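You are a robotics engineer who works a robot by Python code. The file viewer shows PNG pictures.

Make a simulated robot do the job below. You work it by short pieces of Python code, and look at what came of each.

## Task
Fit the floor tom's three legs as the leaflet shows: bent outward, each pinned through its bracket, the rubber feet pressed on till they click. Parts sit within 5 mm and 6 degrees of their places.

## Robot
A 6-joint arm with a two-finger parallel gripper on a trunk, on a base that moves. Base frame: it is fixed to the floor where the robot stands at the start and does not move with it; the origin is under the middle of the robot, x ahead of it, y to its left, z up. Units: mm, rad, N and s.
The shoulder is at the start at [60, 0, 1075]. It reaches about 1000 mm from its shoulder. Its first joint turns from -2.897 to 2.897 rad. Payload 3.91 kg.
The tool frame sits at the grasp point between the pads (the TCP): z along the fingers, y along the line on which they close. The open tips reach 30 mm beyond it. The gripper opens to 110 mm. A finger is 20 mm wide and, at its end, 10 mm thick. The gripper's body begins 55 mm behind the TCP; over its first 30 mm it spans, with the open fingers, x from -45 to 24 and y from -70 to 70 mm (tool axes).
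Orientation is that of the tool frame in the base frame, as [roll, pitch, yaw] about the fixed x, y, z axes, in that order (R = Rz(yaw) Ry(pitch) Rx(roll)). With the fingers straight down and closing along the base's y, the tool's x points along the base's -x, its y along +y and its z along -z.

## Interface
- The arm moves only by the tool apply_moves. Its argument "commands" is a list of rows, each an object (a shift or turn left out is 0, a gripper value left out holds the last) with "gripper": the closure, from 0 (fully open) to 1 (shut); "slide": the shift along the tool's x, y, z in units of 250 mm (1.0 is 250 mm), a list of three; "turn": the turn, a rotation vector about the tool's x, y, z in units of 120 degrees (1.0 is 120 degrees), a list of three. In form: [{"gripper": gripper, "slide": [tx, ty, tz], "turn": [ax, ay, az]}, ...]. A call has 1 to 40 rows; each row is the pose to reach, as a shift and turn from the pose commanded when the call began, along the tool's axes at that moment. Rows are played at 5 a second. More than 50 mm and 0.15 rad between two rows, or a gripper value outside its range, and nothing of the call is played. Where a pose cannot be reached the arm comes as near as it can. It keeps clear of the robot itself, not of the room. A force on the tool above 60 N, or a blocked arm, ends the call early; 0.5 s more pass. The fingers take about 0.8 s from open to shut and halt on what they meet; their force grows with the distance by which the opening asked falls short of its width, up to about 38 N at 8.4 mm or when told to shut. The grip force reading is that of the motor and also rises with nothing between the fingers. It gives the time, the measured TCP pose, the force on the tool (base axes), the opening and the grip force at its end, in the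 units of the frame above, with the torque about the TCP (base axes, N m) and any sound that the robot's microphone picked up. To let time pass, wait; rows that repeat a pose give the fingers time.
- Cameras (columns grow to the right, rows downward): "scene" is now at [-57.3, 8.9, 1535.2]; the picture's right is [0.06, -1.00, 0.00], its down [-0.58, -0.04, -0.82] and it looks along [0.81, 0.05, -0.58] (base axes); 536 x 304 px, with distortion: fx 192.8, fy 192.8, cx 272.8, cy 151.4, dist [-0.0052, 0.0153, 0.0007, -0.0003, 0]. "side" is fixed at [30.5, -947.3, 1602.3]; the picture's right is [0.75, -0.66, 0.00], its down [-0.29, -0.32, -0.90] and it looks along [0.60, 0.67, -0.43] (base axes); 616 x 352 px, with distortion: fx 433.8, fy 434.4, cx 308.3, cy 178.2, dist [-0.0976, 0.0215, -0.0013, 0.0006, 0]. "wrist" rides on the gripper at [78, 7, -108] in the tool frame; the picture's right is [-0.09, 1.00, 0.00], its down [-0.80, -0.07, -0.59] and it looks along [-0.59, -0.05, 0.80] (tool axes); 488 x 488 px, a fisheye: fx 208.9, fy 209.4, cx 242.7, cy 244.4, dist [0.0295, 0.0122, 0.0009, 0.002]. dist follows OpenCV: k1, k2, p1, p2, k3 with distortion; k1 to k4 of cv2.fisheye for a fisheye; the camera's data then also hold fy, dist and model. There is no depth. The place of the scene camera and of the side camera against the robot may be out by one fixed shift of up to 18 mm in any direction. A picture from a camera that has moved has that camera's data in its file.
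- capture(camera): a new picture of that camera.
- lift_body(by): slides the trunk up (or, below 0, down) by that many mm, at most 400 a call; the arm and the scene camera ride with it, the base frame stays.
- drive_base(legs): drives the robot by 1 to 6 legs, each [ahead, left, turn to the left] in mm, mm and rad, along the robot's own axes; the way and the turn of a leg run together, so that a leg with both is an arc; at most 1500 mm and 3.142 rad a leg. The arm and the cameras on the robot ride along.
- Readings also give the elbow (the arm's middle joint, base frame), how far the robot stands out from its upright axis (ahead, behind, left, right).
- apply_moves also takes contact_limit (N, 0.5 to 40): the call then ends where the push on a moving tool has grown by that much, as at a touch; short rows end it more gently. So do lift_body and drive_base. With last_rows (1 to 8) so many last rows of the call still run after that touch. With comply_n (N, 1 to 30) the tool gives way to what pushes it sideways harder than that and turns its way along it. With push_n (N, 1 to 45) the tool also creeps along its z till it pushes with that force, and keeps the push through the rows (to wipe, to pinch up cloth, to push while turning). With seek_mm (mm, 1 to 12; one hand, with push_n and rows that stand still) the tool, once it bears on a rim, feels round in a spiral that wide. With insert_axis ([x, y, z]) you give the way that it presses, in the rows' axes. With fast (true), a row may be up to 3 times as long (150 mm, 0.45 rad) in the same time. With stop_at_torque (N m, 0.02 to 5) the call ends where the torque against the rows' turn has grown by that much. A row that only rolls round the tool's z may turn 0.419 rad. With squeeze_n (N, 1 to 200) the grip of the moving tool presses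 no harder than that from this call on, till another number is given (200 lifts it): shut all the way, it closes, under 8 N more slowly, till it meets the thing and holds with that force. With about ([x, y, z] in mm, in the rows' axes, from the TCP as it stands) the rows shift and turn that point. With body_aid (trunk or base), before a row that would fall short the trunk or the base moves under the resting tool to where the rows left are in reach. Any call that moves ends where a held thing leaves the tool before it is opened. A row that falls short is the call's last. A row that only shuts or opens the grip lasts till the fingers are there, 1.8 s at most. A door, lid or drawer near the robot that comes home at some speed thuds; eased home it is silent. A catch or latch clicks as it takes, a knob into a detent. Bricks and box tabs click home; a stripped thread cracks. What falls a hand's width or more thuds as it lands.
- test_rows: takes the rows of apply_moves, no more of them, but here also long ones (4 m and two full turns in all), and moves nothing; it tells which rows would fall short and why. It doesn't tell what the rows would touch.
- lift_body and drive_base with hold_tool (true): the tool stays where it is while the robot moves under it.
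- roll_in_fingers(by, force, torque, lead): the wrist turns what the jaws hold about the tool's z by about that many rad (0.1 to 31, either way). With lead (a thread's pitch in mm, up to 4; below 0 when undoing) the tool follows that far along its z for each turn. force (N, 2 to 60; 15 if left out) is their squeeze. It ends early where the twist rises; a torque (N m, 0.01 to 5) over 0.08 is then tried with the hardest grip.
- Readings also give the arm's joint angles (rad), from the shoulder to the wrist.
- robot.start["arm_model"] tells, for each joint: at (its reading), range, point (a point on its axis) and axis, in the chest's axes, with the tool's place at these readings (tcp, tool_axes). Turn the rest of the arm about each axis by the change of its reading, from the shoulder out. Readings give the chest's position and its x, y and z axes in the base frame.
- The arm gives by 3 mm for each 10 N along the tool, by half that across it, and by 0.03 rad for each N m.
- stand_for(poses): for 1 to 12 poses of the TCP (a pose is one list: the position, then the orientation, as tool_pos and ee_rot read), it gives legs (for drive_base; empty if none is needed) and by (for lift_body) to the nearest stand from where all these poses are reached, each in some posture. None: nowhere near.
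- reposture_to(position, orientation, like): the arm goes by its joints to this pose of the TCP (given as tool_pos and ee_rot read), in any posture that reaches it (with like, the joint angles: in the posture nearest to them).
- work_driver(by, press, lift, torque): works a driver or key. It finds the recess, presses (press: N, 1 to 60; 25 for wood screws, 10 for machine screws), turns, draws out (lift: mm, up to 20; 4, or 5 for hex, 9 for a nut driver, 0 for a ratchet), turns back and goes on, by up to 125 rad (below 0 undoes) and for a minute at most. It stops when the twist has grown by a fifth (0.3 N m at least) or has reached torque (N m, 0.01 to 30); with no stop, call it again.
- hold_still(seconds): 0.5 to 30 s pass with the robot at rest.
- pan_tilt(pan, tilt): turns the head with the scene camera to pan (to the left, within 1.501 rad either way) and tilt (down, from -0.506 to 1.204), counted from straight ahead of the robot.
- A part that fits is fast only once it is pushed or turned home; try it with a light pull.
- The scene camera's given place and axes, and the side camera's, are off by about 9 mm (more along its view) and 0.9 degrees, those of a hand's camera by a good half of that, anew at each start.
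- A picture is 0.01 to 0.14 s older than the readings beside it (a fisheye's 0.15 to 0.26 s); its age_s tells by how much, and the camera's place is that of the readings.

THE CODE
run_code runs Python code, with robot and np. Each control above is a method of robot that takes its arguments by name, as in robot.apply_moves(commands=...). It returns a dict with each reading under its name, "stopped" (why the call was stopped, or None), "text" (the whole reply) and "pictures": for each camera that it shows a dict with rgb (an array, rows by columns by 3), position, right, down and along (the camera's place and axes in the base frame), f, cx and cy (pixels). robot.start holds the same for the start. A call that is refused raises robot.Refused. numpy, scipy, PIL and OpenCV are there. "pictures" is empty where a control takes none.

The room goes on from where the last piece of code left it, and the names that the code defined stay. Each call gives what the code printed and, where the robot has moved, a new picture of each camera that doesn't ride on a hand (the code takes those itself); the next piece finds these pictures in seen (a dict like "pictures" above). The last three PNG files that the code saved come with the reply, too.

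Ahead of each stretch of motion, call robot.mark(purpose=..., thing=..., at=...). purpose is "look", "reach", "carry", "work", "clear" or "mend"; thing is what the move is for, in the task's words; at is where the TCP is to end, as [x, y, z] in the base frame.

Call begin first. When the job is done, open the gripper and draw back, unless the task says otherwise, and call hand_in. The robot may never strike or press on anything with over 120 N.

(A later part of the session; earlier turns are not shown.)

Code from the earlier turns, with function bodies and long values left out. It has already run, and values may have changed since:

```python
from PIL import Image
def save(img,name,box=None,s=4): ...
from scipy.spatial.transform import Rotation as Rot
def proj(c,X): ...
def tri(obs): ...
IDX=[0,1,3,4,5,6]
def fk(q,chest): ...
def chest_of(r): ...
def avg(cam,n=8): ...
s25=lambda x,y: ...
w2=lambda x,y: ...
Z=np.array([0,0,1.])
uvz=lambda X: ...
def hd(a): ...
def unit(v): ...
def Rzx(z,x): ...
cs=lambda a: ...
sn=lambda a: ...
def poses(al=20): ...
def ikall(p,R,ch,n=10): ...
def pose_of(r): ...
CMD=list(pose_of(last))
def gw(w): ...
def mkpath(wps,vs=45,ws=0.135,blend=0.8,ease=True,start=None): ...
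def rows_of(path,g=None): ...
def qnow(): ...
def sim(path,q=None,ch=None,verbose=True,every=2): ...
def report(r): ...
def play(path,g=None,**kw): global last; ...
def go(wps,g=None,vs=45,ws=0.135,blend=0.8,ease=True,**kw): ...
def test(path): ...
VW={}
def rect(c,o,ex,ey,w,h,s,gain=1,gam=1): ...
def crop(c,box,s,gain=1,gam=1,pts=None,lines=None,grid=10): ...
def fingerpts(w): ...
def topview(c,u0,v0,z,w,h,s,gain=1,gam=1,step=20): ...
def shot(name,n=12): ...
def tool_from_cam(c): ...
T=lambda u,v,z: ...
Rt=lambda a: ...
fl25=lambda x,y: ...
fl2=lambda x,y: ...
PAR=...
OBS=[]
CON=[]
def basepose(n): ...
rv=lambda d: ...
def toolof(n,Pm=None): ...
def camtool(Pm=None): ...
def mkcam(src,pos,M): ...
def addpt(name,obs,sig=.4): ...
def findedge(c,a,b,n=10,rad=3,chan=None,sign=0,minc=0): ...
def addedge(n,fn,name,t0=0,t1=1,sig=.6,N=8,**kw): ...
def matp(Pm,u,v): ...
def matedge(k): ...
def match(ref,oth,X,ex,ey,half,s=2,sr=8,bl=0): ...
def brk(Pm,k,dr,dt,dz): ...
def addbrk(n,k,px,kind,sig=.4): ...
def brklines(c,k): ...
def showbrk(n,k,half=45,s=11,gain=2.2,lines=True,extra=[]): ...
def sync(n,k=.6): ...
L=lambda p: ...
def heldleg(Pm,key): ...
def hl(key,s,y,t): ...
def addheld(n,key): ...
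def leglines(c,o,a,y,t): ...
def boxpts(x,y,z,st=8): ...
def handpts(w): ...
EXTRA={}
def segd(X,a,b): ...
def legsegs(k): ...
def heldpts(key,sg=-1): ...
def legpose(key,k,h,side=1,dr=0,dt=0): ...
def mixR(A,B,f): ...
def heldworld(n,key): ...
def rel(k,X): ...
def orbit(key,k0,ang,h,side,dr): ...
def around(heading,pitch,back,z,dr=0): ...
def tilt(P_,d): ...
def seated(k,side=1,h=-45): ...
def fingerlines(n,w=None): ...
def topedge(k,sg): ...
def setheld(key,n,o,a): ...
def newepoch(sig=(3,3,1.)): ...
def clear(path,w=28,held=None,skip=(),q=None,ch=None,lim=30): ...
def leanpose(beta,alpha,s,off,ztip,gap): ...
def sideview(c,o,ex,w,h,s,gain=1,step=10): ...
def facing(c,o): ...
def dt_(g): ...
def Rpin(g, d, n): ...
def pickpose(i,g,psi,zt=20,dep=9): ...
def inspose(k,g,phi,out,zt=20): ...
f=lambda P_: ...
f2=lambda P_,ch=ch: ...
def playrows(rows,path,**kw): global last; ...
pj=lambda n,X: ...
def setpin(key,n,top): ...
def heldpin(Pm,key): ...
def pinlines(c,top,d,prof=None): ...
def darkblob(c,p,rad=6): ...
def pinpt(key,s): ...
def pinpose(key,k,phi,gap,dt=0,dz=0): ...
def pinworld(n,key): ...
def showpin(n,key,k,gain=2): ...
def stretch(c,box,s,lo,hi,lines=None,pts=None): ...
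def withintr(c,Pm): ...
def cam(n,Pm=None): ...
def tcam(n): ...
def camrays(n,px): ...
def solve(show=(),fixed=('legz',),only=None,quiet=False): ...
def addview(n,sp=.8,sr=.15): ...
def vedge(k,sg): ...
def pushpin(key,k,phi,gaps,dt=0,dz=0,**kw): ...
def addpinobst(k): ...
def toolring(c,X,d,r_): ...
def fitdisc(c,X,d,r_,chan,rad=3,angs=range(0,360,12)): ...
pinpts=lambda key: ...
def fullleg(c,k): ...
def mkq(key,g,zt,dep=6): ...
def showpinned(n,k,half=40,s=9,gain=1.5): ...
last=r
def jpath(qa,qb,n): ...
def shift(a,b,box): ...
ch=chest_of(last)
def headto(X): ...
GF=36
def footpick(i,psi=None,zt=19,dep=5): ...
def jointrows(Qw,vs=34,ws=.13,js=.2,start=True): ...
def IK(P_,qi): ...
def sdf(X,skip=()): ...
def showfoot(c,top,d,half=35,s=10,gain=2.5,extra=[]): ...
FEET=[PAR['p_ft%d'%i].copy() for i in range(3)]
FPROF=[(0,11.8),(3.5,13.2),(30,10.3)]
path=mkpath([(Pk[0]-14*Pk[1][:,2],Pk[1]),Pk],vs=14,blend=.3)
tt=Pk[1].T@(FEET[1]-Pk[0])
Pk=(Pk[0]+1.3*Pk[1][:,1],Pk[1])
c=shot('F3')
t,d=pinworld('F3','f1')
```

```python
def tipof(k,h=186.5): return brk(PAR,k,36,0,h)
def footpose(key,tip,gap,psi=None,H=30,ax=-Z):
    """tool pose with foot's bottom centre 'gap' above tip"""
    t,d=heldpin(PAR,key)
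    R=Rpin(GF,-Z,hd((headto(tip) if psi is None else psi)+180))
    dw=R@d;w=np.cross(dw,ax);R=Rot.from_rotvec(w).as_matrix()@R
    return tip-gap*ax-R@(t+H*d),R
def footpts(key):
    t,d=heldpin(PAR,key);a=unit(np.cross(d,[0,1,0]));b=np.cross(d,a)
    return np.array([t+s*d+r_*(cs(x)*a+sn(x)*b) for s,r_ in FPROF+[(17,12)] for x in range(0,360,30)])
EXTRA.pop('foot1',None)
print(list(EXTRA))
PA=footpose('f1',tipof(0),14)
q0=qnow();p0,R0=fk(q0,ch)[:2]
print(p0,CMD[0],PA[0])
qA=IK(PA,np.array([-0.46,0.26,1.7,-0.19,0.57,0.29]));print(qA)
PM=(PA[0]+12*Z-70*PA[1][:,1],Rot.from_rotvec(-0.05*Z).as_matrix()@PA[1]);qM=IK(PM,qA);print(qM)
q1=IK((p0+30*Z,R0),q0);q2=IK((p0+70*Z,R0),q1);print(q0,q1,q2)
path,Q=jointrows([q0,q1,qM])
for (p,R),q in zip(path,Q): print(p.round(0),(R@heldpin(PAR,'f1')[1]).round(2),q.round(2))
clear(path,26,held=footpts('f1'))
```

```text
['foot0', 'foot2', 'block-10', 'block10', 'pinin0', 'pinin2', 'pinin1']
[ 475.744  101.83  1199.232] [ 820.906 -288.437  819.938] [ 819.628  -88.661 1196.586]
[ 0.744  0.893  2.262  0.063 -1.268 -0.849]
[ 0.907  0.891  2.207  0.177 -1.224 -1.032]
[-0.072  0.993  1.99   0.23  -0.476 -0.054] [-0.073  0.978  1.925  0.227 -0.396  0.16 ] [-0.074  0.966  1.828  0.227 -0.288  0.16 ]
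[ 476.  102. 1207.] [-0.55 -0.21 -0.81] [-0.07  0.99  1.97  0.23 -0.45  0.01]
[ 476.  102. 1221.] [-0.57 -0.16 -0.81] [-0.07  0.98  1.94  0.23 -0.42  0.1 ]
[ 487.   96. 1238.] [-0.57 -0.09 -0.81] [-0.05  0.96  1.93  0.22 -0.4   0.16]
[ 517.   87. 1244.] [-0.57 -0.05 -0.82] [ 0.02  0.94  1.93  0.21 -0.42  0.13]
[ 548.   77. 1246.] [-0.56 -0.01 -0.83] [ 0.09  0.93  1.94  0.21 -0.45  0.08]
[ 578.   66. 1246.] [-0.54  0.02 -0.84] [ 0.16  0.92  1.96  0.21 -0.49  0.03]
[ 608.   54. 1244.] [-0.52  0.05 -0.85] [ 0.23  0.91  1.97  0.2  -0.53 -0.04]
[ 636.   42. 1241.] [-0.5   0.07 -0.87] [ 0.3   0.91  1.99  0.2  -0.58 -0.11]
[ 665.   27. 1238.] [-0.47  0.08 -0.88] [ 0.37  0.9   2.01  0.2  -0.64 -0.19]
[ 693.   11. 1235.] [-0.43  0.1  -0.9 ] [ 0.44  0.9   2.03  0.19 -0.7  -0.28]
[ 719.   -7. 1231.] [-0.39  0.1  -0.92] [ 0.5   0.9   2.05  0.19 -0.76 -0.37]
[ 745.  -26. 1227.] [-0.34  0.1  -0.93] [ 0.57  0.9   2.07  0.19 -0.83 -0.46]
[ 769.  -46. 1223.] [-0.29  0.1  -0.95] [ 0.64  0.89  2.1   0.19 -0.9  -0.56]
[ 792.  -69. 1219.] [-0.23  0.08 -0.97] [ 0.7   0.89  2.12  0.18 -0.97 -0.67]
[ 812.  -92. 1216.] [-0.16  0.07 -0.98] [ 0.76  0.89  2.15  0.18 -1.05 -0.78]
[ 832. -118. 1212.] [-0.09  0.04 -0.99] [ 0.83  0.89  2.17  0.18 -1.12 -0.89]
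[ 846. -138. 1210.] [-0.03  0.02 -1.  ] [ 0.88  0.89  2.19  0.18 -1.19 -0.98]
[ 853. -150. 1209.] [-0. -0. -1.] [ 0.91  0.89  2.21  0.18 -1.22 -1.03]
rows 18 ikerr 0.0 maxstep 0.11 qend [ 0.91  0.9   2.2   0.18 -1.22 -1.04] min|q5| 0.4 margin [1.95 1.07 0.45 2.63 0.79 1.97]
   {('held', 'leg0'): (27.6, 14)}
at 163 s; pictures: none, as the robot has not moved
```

```python
AM_=robot.start['arm_model'];q0=np.array(AM_['at'])[IDX];R0=Rot.from_matrix(np.array(AM_['tool_axes']).T).as_matrix()
import types,dis
def gl(code):
    s={i.argval for i in dis.get_instructions(code) if i.opname in('LOAD_GLOBAL','LOAD_NAME')}
    for c_ in code.co_consts:
        if isinstance(c_,types.CodeType): s|=gl(c_)
    return s
used=set()
for k_,f_ in list(globals().items()):
    if isinstance(f_,types.FunctionType) and f_.__globals__ is globals(): used|=gl(f_.__code__)
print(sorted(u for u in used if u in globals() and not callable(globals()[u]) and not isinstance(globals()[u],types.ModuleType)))
qs=qnow();ps_,Rs_=fk(qs,ch)[:2]
print(ps_,CMD[0],ch[0],chest_of(last)[0])
qA=IK(PA,np.array([-0.46,0.26,1.7,-0.19,0.57,0.29]));print(qA)
PMid=(PA[0]+12*Z-70*PA[1][:,1],Rot.from_rotvec(-0.05*Z).as_matrix()@PA[1]);qM=IK(PMid,qA);print(qM)
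qa=IK((ps_+30*Z,Rs_),qs)
path,Qp=jointrows([qs,qa,qM])
for (p,R),q in zip(path,Qp): print(p.round(0),(R@heldpin(PAR,'f1')[1]).round(2),q.round(2))
clear(path,26,held=footpts('f1'))
```

```text
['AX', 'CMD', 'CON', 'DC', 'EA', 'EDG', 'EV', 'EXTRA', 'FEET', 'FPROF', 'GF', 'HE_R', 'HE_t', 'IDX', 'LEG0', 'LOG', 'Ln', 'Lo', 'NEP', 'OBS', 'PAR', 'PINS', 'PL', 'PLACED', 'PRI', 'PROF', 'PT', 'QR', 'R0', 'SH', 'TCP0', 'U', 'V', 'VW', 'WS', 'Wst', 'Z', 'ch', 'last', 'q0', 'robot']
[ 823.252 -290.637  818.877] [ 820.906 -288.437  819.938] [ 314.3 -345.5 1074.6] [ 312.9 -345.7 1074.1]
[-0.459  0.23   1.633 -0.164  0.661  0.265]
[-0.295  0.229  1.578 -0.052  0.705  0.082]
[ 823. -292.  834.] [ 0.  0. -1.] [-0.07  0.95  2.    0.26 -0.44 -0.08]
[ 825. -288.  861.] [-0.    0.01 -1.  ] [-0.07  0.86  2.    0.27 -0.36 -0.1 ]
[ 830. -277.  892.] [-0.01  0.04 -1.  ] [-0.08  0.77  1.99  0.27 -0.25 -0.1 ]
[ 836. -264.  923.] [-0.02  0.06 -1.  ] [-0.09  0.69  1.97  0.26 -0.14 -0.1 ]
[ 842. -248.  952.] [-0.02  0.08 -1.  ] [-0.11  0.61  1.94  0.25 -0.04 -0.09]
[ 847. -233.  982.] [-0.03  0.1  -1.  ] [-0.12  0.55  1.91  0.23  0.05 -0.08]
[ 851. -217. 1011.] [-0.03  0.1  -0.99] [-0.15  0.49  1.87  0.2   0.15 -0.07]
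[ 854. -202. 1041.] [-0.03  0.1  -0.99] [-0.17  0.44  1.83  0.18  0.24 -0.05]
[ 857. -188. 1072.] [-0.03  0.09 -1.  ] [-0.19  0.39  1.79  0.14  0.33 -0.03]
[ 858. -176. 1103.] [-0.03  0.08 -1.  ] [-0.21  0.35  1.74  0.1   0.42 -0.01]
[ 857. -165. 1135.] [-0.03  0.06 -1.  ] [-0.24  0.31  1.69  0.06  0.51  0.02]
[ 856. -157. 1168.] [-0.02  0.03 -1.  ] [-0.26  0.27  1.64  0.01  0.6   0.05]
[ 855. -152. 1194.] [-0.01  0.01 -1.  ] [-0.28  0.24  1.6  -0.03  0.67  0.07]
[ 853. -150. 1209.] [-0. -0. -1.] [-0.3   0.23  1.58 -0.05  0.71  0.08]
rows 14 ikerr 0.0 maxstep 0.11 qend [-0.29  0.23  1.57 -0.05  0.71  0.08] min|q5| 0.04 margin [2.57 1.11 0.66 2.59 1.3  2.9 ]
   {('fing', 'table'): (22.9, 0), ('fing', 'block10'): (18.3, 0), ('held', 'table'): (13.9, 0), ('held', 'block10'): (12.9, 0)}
at 163 s; pictures: none, as the robot has not moved
```

```python
def remap(path):
    pf,Rf=fk(qnow(),ch)[:2];M=CMD[1]@Rf.T
    return [(CMD[0]+M@(p-pf),M@R) for p,R in path]
robot.mark(purpose='carry',thing='first rubber foot',at=[float(x) for x in footpose('f1',tipof(0),-16)[0]])
r=play(remap(path))
c=shot('G1');addview('G1')
Image.fromarray(np.clip(c['rgb'],0,255).astype('uint8')).resize((976,976)).save('b.png')
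t,d=pinworld('G1','f1')
showfoot(cam('G1'),t,d,half=45,s=8).save('a.png')
def tiplines(c,k,tip=None):
    tip=tipof(k) if tip is None else tip
    return pinlines(c,tip,-Z,[(0,4.5),(16.5,4.5)])+fullleg(c,k)
def showtip(n,k,half=40,s=9,gain=1.5,tip=None):
    c=cam(n);p=np.round(proj(c,tipof(k)-10*Z)).astype(int);box=(p[0]-half,p[1]-half,p[0]+half,p[1]+half);print('box',box[:2])
    return Image.fromarray(np.hstack([np.array(crop(c,box,s,gain=gain,gam=.8,lines=l)) for l in(None,tiplines(c,k,tip))]))
showtip('G1',0).save('c.png')
```

```text
t 166.2 pos [ 848.3 -147.8 1209. ] dp [-2.869 -2.052  0.097] drot(deg) [ 0.25 -0.13  0.28]
  F [0.4, -0.3, 0.9] T [0.01, 0.02, -0.01] w 25.8 gf 38.1 q [-0.298, 0.225, 0.0, 1.585, -0.054, 0.703, 0.084] chest [311.2, -346.2, 1074.3] STOP: None
  >> joints allow a turn about the tool's z of: [2.793, -2.967]
box (np.int64(199), np.int64(168))
box (np.int64(278), np.int64(115))
at 166 s; pictures: scene, side, b.png, a.png, c.png
```

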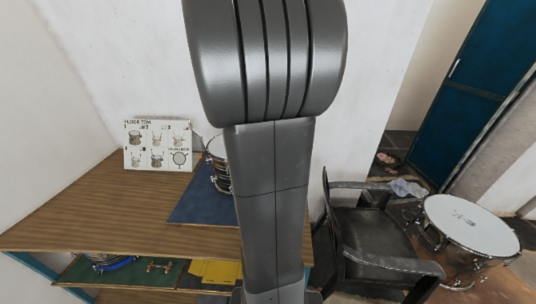

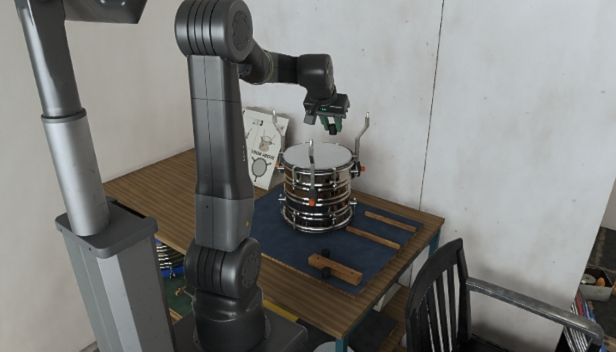

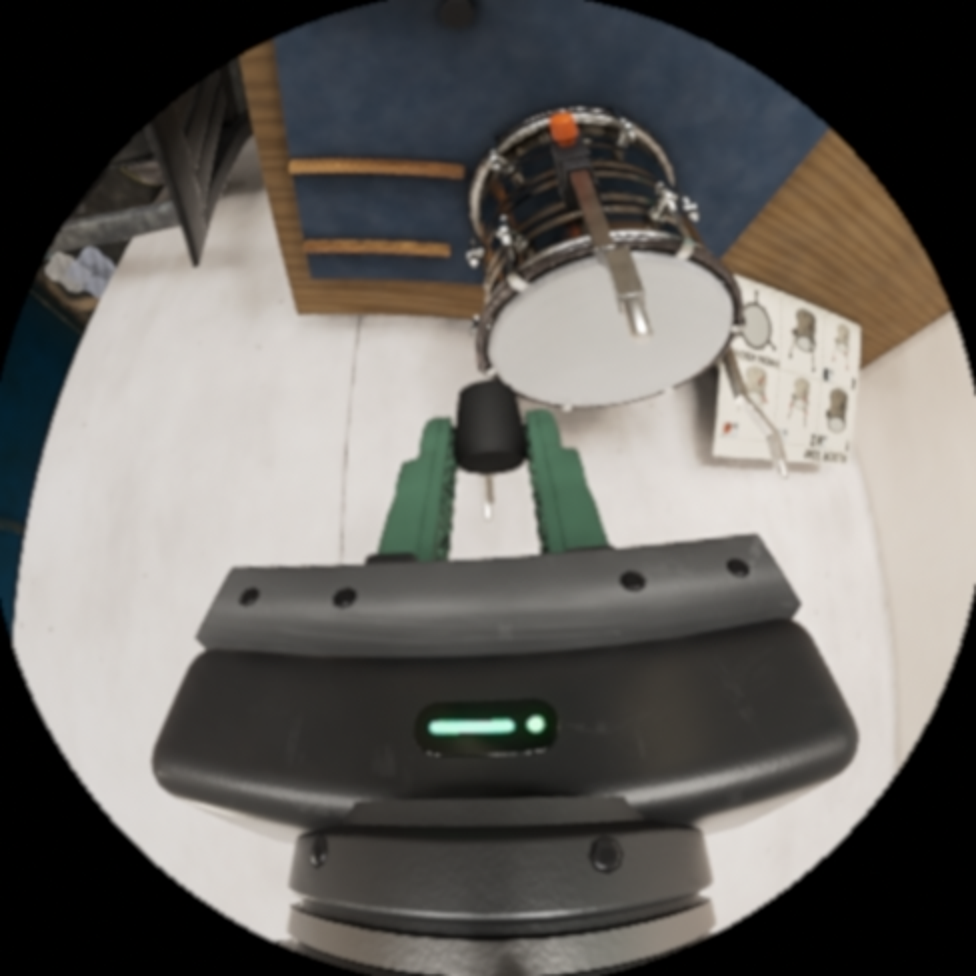

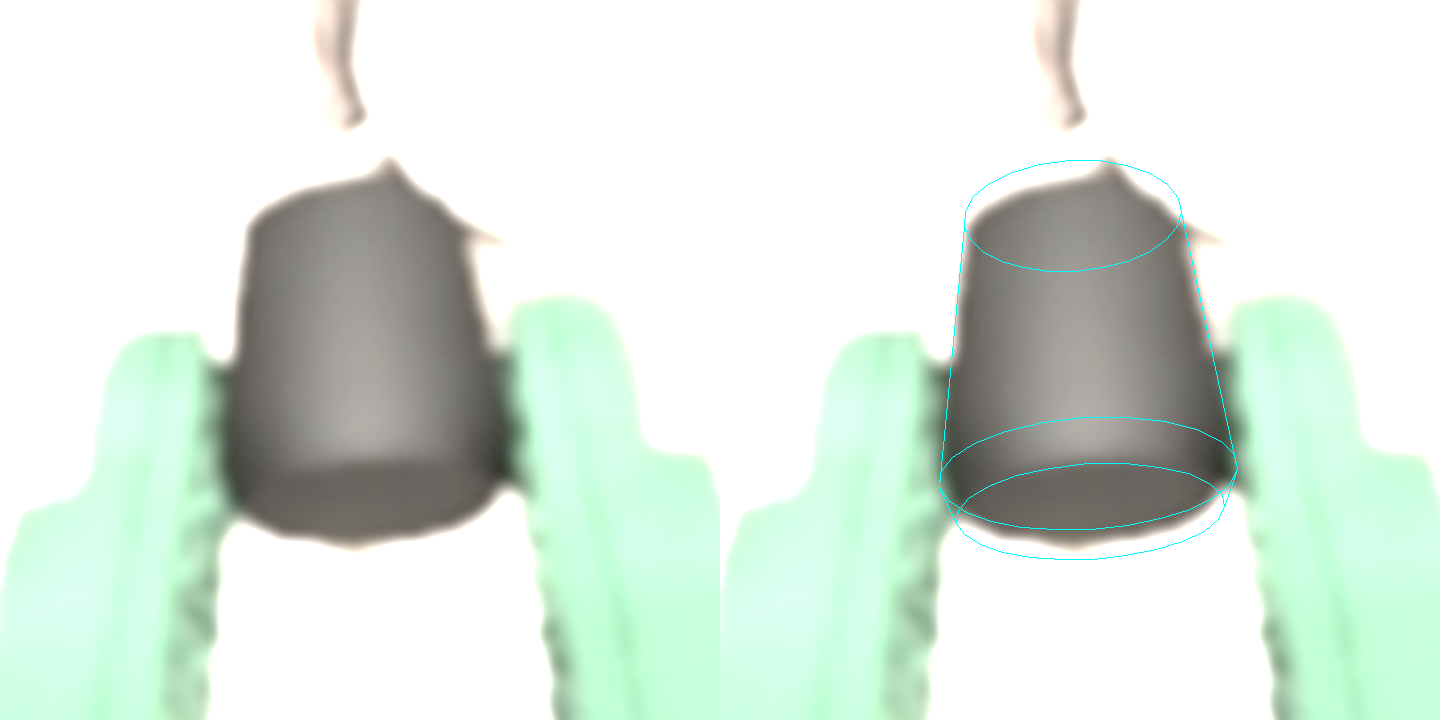

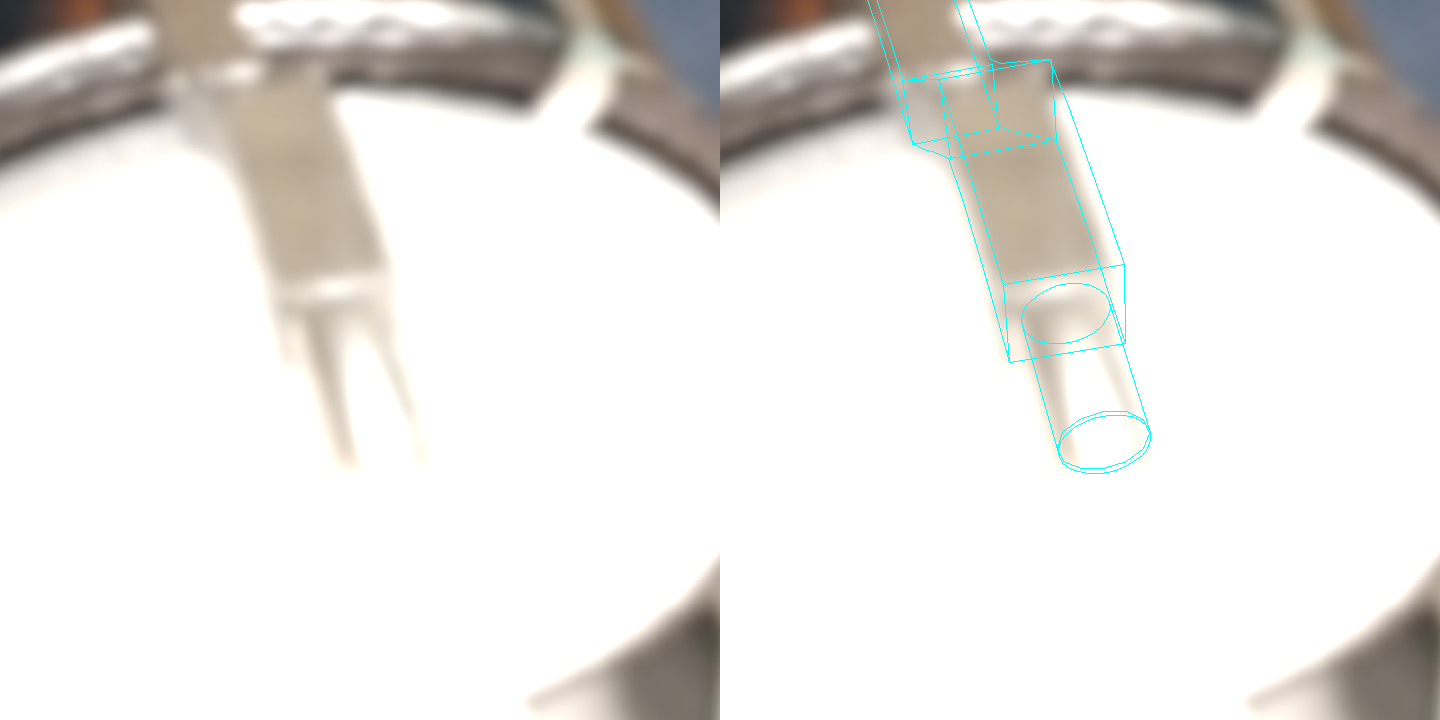

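```python
CMD[0],CMD[1]=pose_of(last)
PA=footpose('f1',tipof(0),9,H=29)
r=go([(PA[0]+8*Z-15*PA[1][:,1],PA[1]),PA],vs=30,blend=.5)
c=shot('G2');addview('G2')
def showboth(n,k,key,half=45,s=8,gain=1.1,tip=None):
    c=cam(n);t,d=pinworld(n,key);p=np.round(proj(c,t+35*d)).astype(int);box=(p[0]-half,p[1]-half-10,p[0]+half,p[1]+half+10);print('box',box[:2])
    return Image.fromarray(np.hstack([np.array(crop(c,box,s,gain=gain,gam=1,lines=l)) for l in(None,tiplines(c,k,tip)+pinlines(c,t,d,FPROF))]))
showboth('G2',0,'f1').save('a.png')
showtip('G1',0,half=25,s=14,gain=1.0).save('b.png')
showtip('G2',0,half=25,s=14,gain=1.0).save('c.png')
```

```text
t 167.5 pos [ 819.3  -88.6 1191.5] dp [-0.328  0.061  0.914] drot(deg) [ 0.13  0.02 -0.45]
  F [0.0, -0.3, -0.3] T [0.01, 0.01, 0.0] w 25.8 gf 38.1 q [-0.447, 0.241, 0.0, 1.639, -0.159, 0.644, 0.262] chest [311.2, -346.0, 1074.4] STOP: None
  >> joints allow a turn about the tool's z of: [2.618, -3.142]
box (np.int64(198), np.int64(135))
box (np.int64(293), np.int64(130))
box (np.int64(216), np.int64(150))
at 167 s; pictures: scene, side, a.png, b.png, c.png
```

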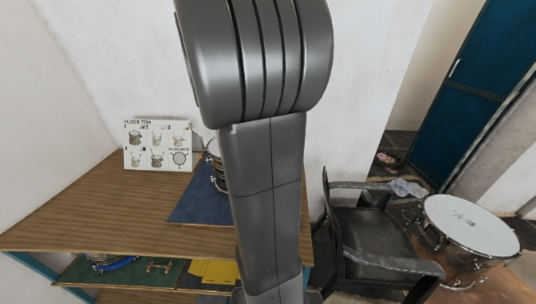

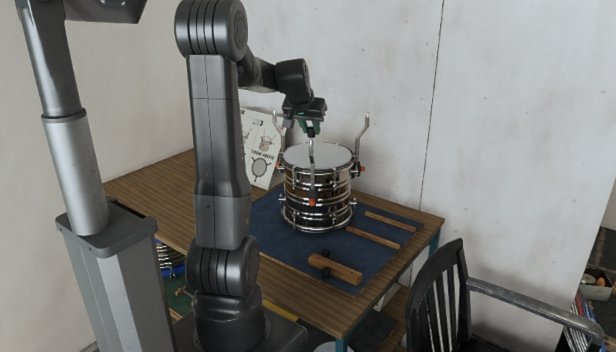

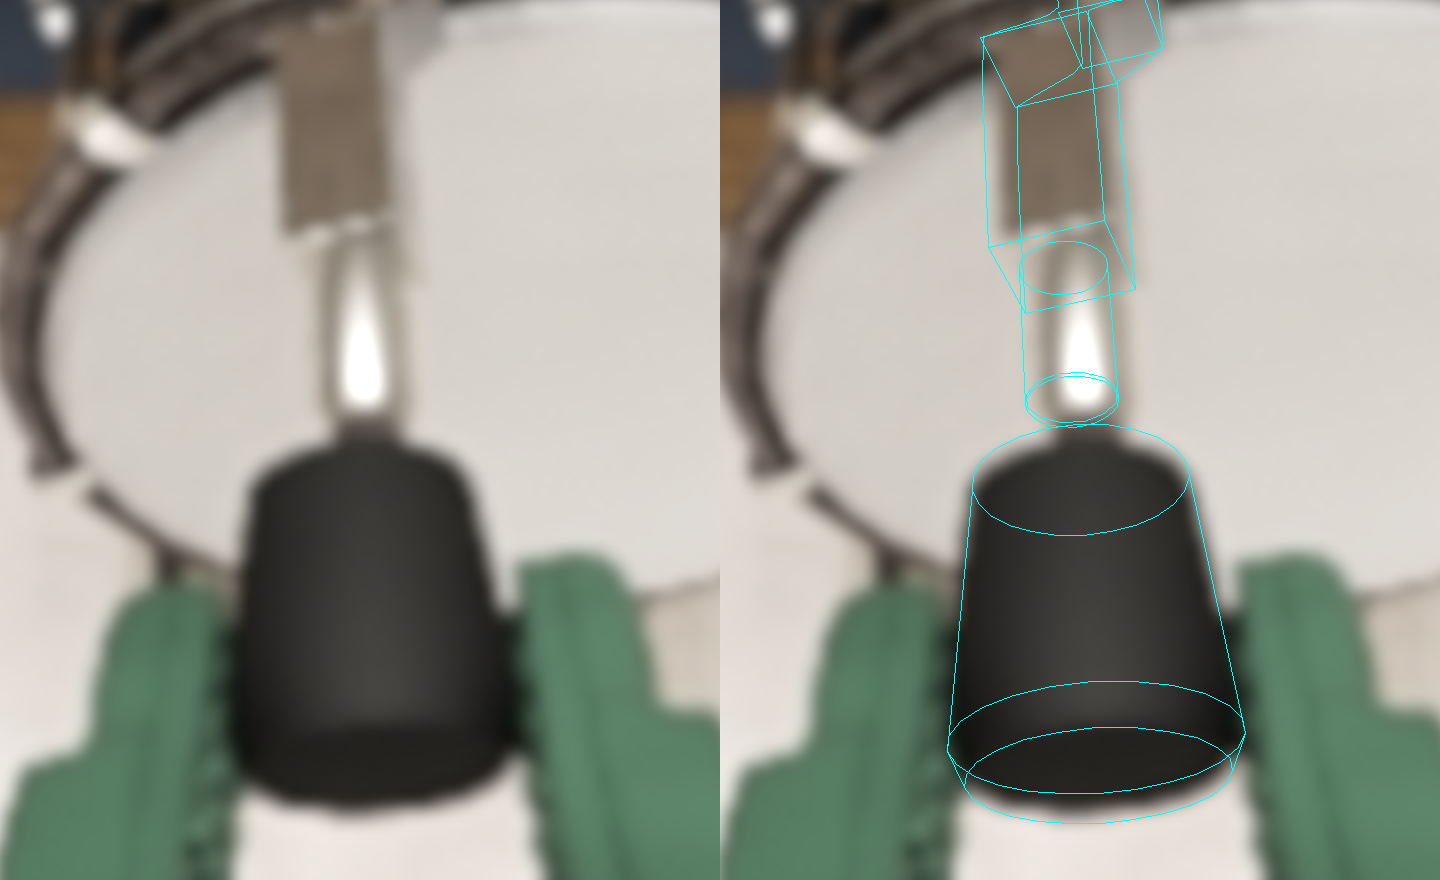

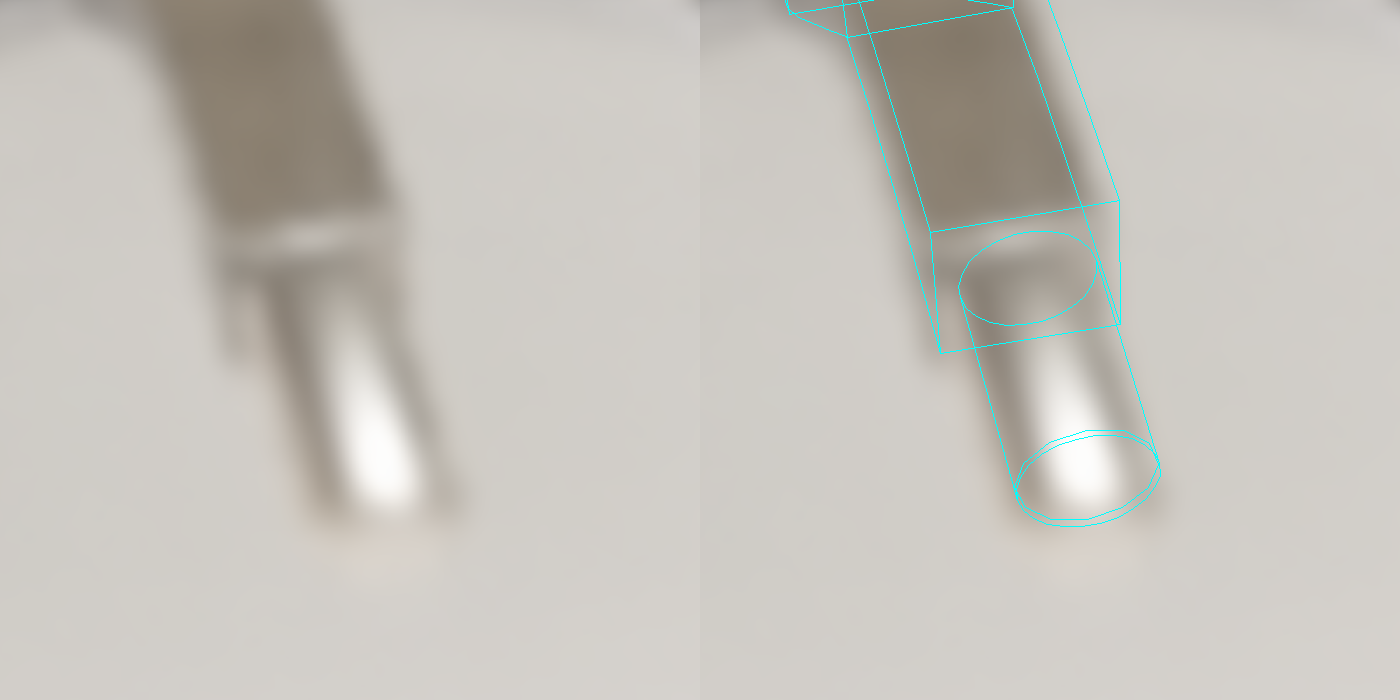

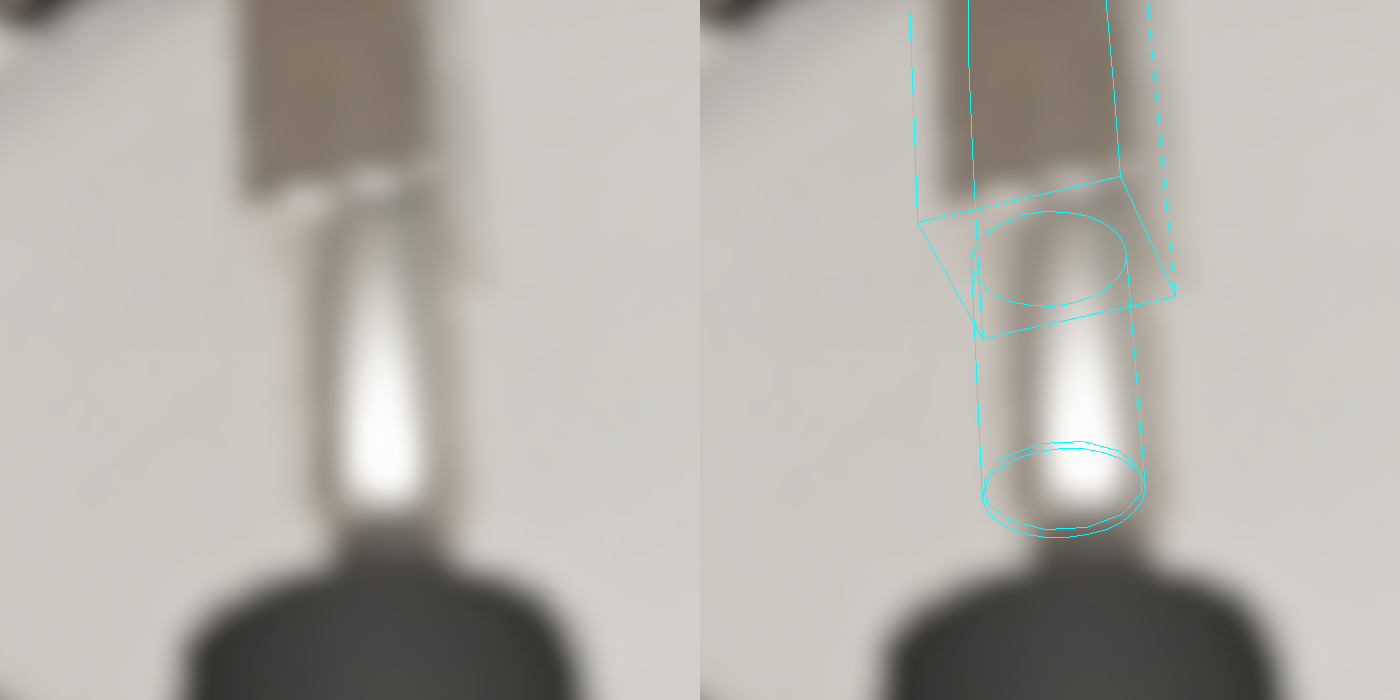

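```python
def px(box,X,s): return np.array(box)+np.array(X)/s-.5
for nm,a,b in [('L',(228,236),(243,202)),('R',(398,200),(432,165)),('C',(313,218),(337,183)),('spig',(385,520),(385,518))]:
    X=tri([(cam('G1'),px((293,130),a,14)),(cam('G2'),px((216,150),b,14))]);print(nm,rel(0,X[0]),X[1])
print(rel(0,pinworld('G2','f1')[0]+28*pinworld('G2','f1')[1]),pinworld('G2','f1')[1])
cs_=avg('side',16)
t,d=pinworld('G2','f1');p=np.round(proj(cs_,t+30*d)).astype(int)
box=(p[0]-25,p[1]-25,p[0]+25,p[1]+25)
Image.fromarray(np.hstack([np.array(crop(cs_,box,14,gain=1.2,gam=.8,lines=l)) for l in(None,tiplines(cs_,0)+pinlines(cs_,t,d,FPROF))])).save('a.png')
ims=[]
for n in('G1','G2'):
    c=cam(n);p=np.round(proj(c,brk(PAR,0,20,0,40))).astype(int);box=(p[0]-40,p[1]-45,p[0]+40,p[1]+55)
    ims.append(np.array(crop(c,box,9,gain=1.5,gam=.8,lines=fullleg(c,0))))
Image.fromarray(np.hstack(ims)).save('b.png')
print(PAR['f1'])
```

```text
L [ 37.994   5.964 165.464] [0.5, 0.5]
R [ 37.564  -5.349 165.027] [0.0, 0.0]
C [ 37.711   0.318 165.19 ] [0.3, 0.3]
spig [ 31.272   0.408 184.951] [0.3, 0.3]
[ 35.755  -0.261 197.587] [-0.     0.002 -1.   ]
[-2.193  0.    12.935 36.049  0.   ]
at 167 s; pictures: a.png, b.png
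```

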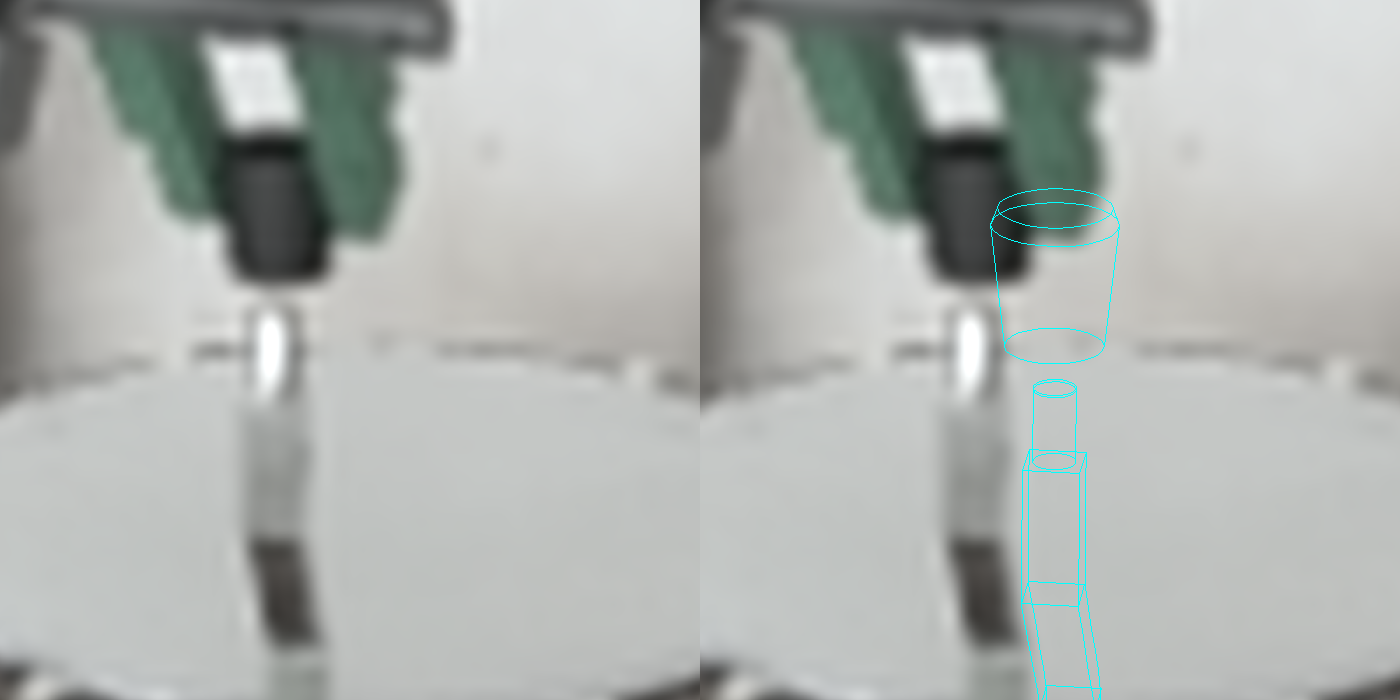

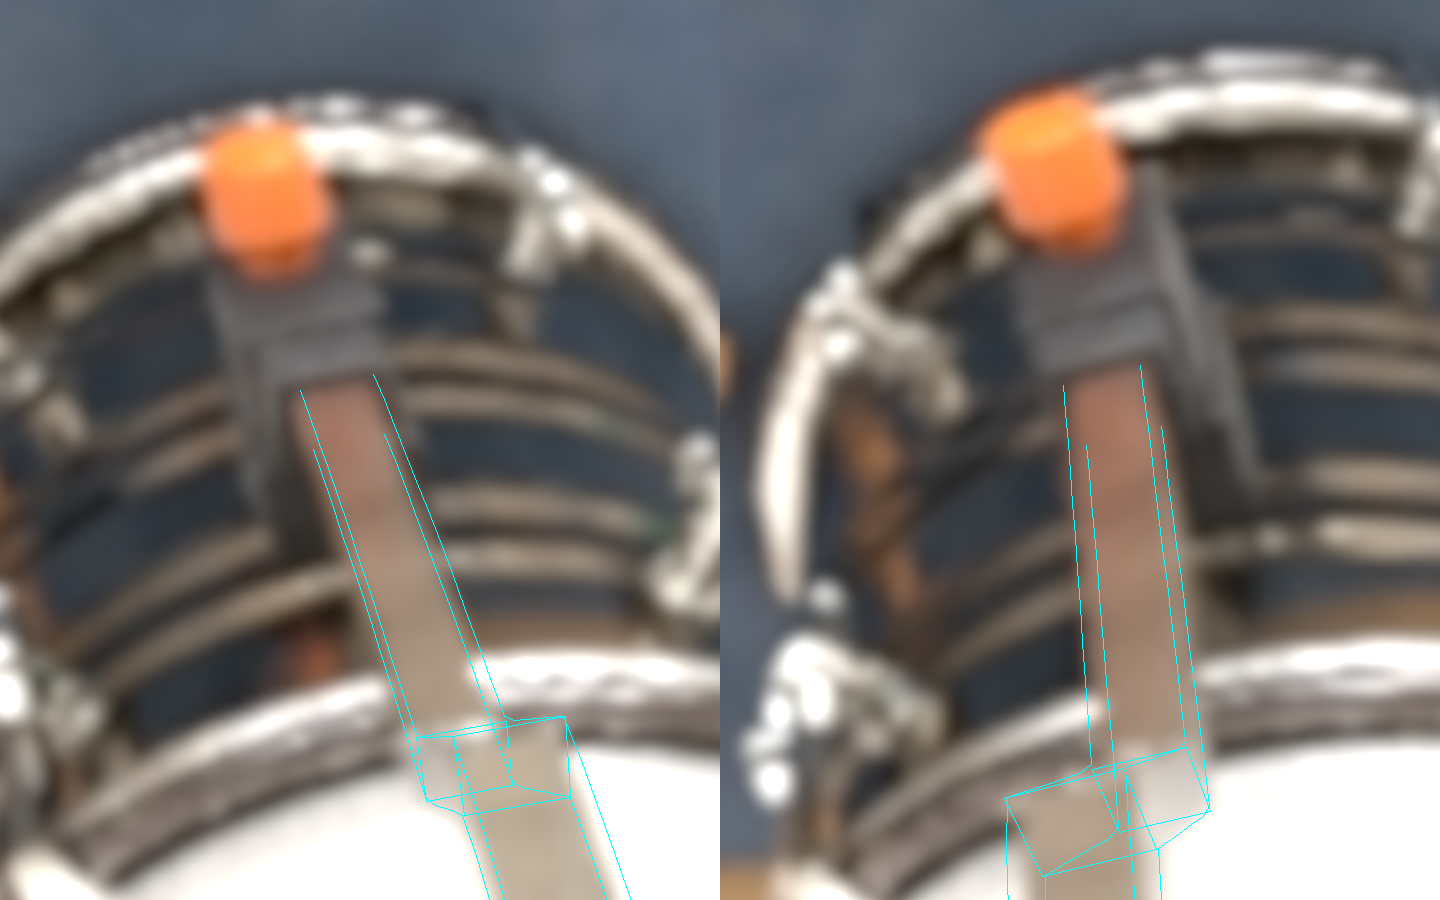

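```python
PA=(PA[0]+1.1*PA[1][:,1],PA[1])
def down(P_,ds): return [(P_[0]-d_*Z,P_[1]) for d_ in ds]
r=play(down(PA,[1.5,4,6.5,9,12,15,18,21,24,27]),contact_limit=6)
c=shot('G3');addview('G3')
t,d=pinworld('G3','f1');print(rel(0,t+28*d))
showboth('G3',0,'f1').save('a.png')
```

```text
t 169.2 pos [ 820.2  -89.  1182.2] dp [ 1.102 -1.302 18.614] drot(deg) [ 0.13  0.02 -0.45]
  F [-0.8, -0.6, 0.2] T [-0.02, 0.01, -0.02] w 25.8 gf 37.8 q [-0.45, 0.253, 0.0, 1.653, -0.166, 0.618, 0.272] chest [311.1, -346.1, 1074.3] STOP: stopped in row 6: the force on the tool changed by as much as was asked; the commanded pose now lies on the row's line, as far along as the tool got
  >> joints allow a turn about the tool's z of: [2.618, -3.142]
  >> stopped in row 6: the force on the tool changed by as much as was asked; the commanded pose now lies on the row's line, as far along as the tool got
[ 35.555  -0.382 188.057]
box (np.int64(198), np.int64(135))
at 169 s; pictures: scene, side, a.png
```

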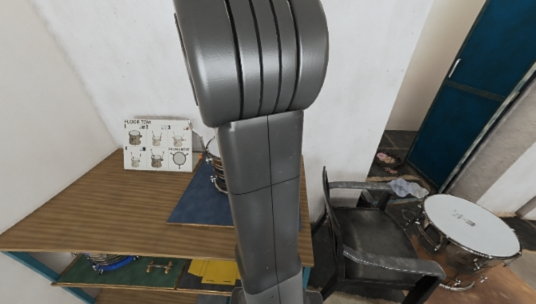

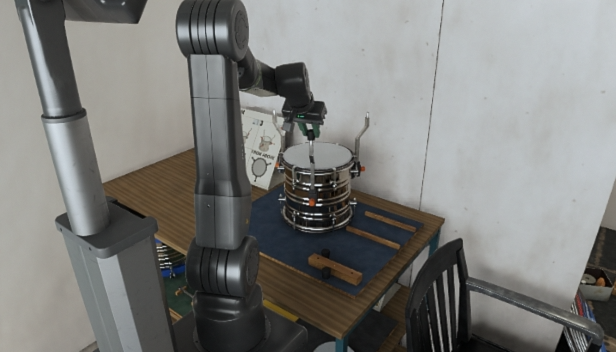

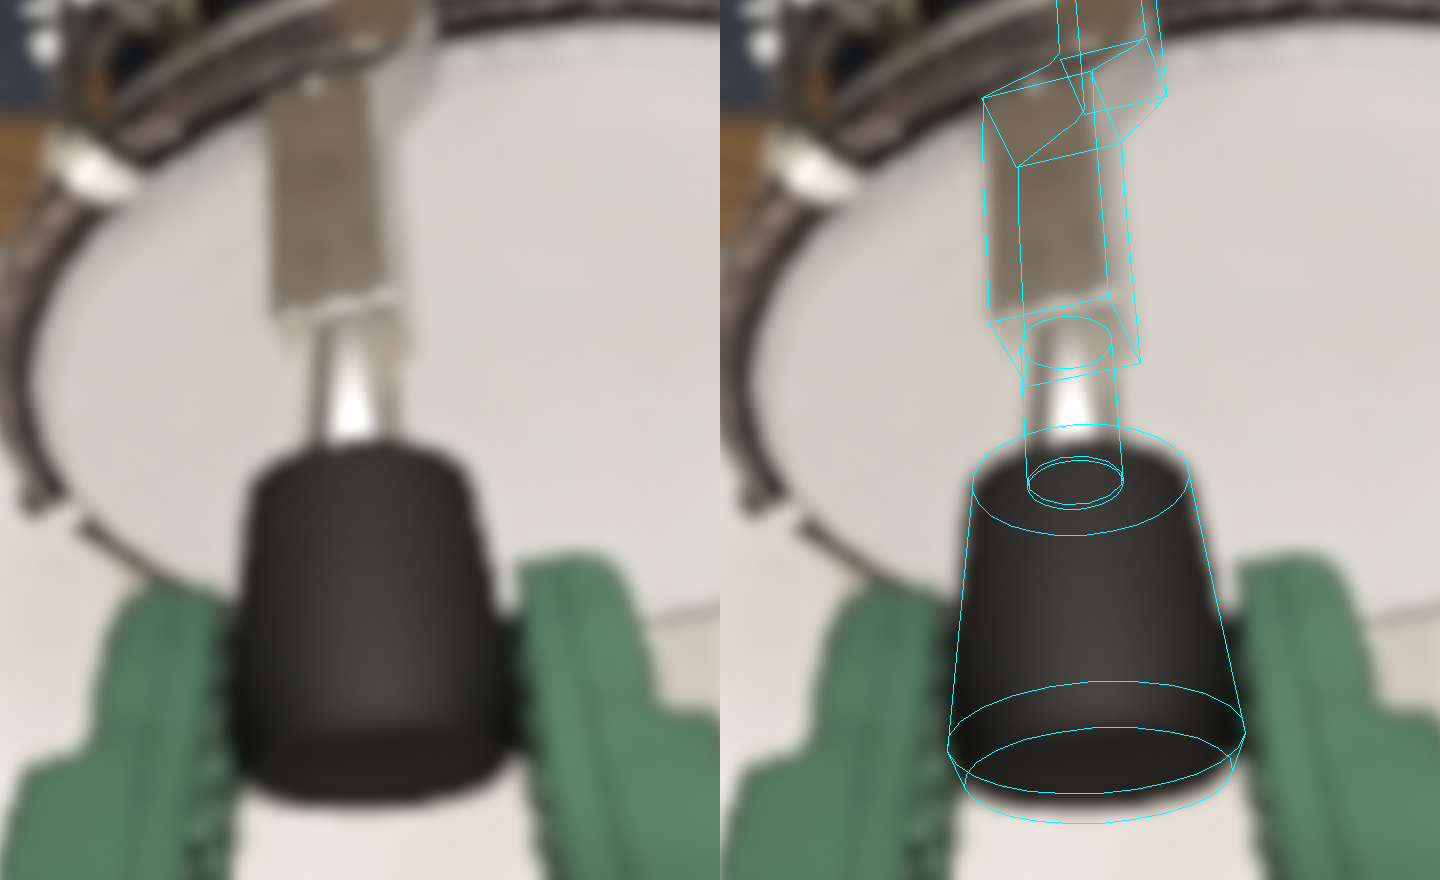

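```python
CMD[0],CMD[1]=PA[0]-9.3*Z,PA[1]
robot.mark(purpose='work',thing='first rubber foot',at=[float(x) for x in PA[0]-27*Z])
r=play(down(PA,[11,13,15,17,19,21,23,25,27,29,31]),contact_limit=15)
c=shot('G4');addview('G4')
t,d=pinworld('G4','f1');print(rel(0,t+28*d))
showboth('G4',0,'f1').save('a.png')
```

```text
t 172.2 pos [ 820.3  -88.5 1168.9] dp [ 1.202 -0.802  9.314] drot(deg) [ 0.58 -0.13 -0.38]
  F [0.7, -0.8, 1.5] T [0.03, 0.0, -0.01] w 25.8 gf 38.2 q [-0.447, 0.265, 0.0, 1.682, -0.169, 0.569, 0.278] chest [311.0, -346.1, 1074.2] STOP: stopped in row 11: the force on the tool changed by as much as was asked; the commanded pose now lies on the row's line, as far along as the tool got
  >> joints allow a turn about the tool's z of: [2.618, -3.316]
  >> heard: snap
  >> stopped in row 11: the force on the tool changed by as much as was asked; the commanded pose now lies on the row's line, as far along as the tool got
[ 35.127  -0.037 175.785]
box (np.int64(198), np.int64(135))
at 172 s; pictures: scene, side, a.png
```

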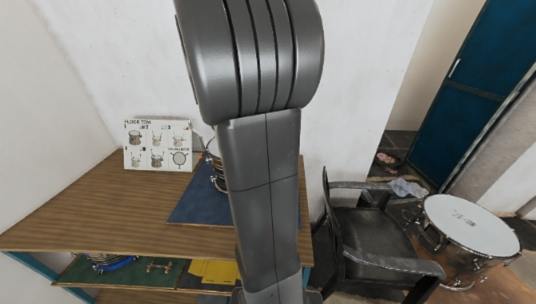

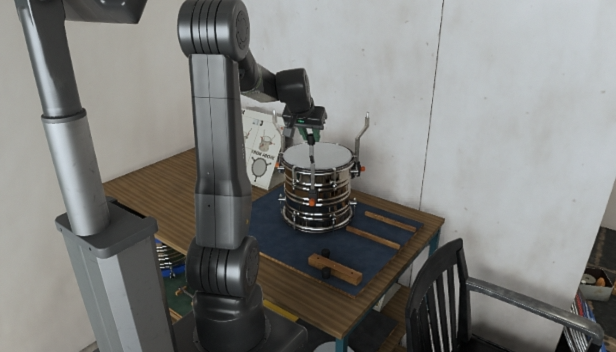

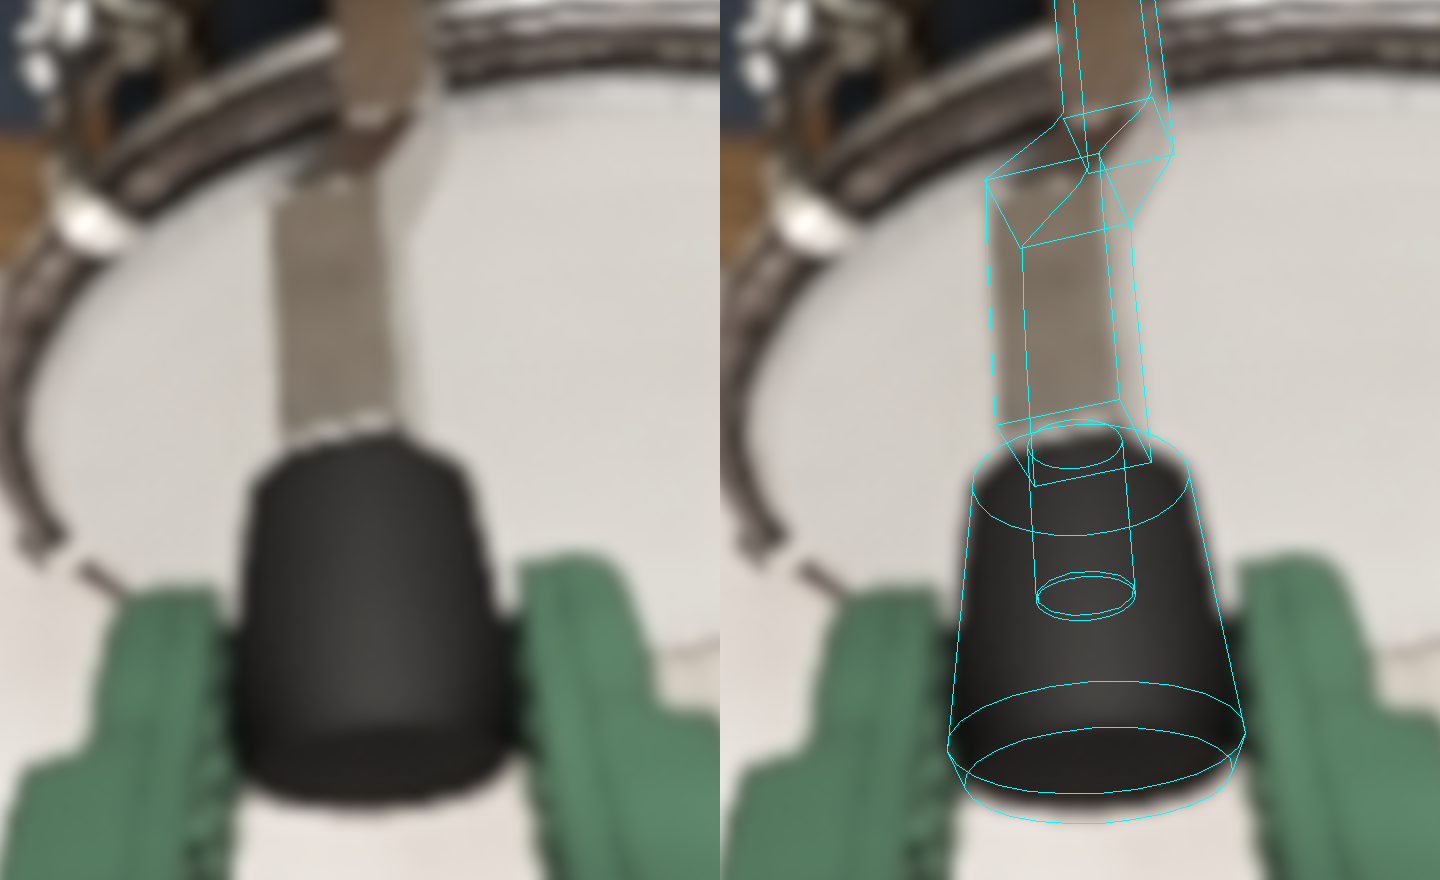

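```python
CMD[0],CMD[1]=PA[0]-22.8*Z,PA[1]
r=play(down(PA,[25,27.5]))
c=shot('G5',6);addview('G5')
t,d=pinworld('G5','f1');print(rel(0,t+28*d))
showboth('G5',0,'f1').save('a.png')
cs_=avg('side',10)
p=np.round(proj(cs_,t+30*d)).astype(int)-5
box=(p[0]-25,p[1]-25,p[0]+25,p[1]+25)
crop(cs_,box,14,gain=1.2,gam=.8).save('c.png')
r=play(down(PA,[24,21.5,20.3,20.3]))
c=shot('G6',6);addview('G6')
t,d=pinworld('G6','f1');print(rel(0,t+28*d))
showboth('G6',0,'f1').save('b.png')
```

```text
t 172.8 pos [ 820.   -88.6 1168.9] dp [ 0.902 -0.902  5.814] drot(deg) [ 0.32 -0.14 -0.38]
  F [-1.8, -1.6, 12.1] T [0.22, -0.05, 0.0] w 25.8 gf 38.1 q [-0.447, 0.269, 0.0, 1.681, -0.169, 0.571, 0.276] chest [309.8, -345.1, 1075.1] STOP: None
  >> joints allow a turn about the tool's z of: [2.618, -3.316]
[ 35.447  -0.061 175.724]
box (np.int64(198), np.int64(135))
t 173.7 pos [ 822.8  -86.6 1169.4] dp [ 3.702  1.098 -0.886] drot(deg) [-0.01  0.27 -0.39]
  F [0.5, 0.4, -3.2] T [0.1, 0.06, 0.02] w 25.8 gf 37.9 q [-0.449, 0.267, 0.0, 1.672, -0.169, 0.588, 0.276] chest [311.8, -345.0, 1074.4] STOP: None
  >> joints allow a turn about the tool's z of: [2.618, -3.316]
[ 33.289   0.573 175.299]
box (np.int64(198), np.int64(135))
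at 174 s; pictures: scene, side, a.png, c.png, b.png
```

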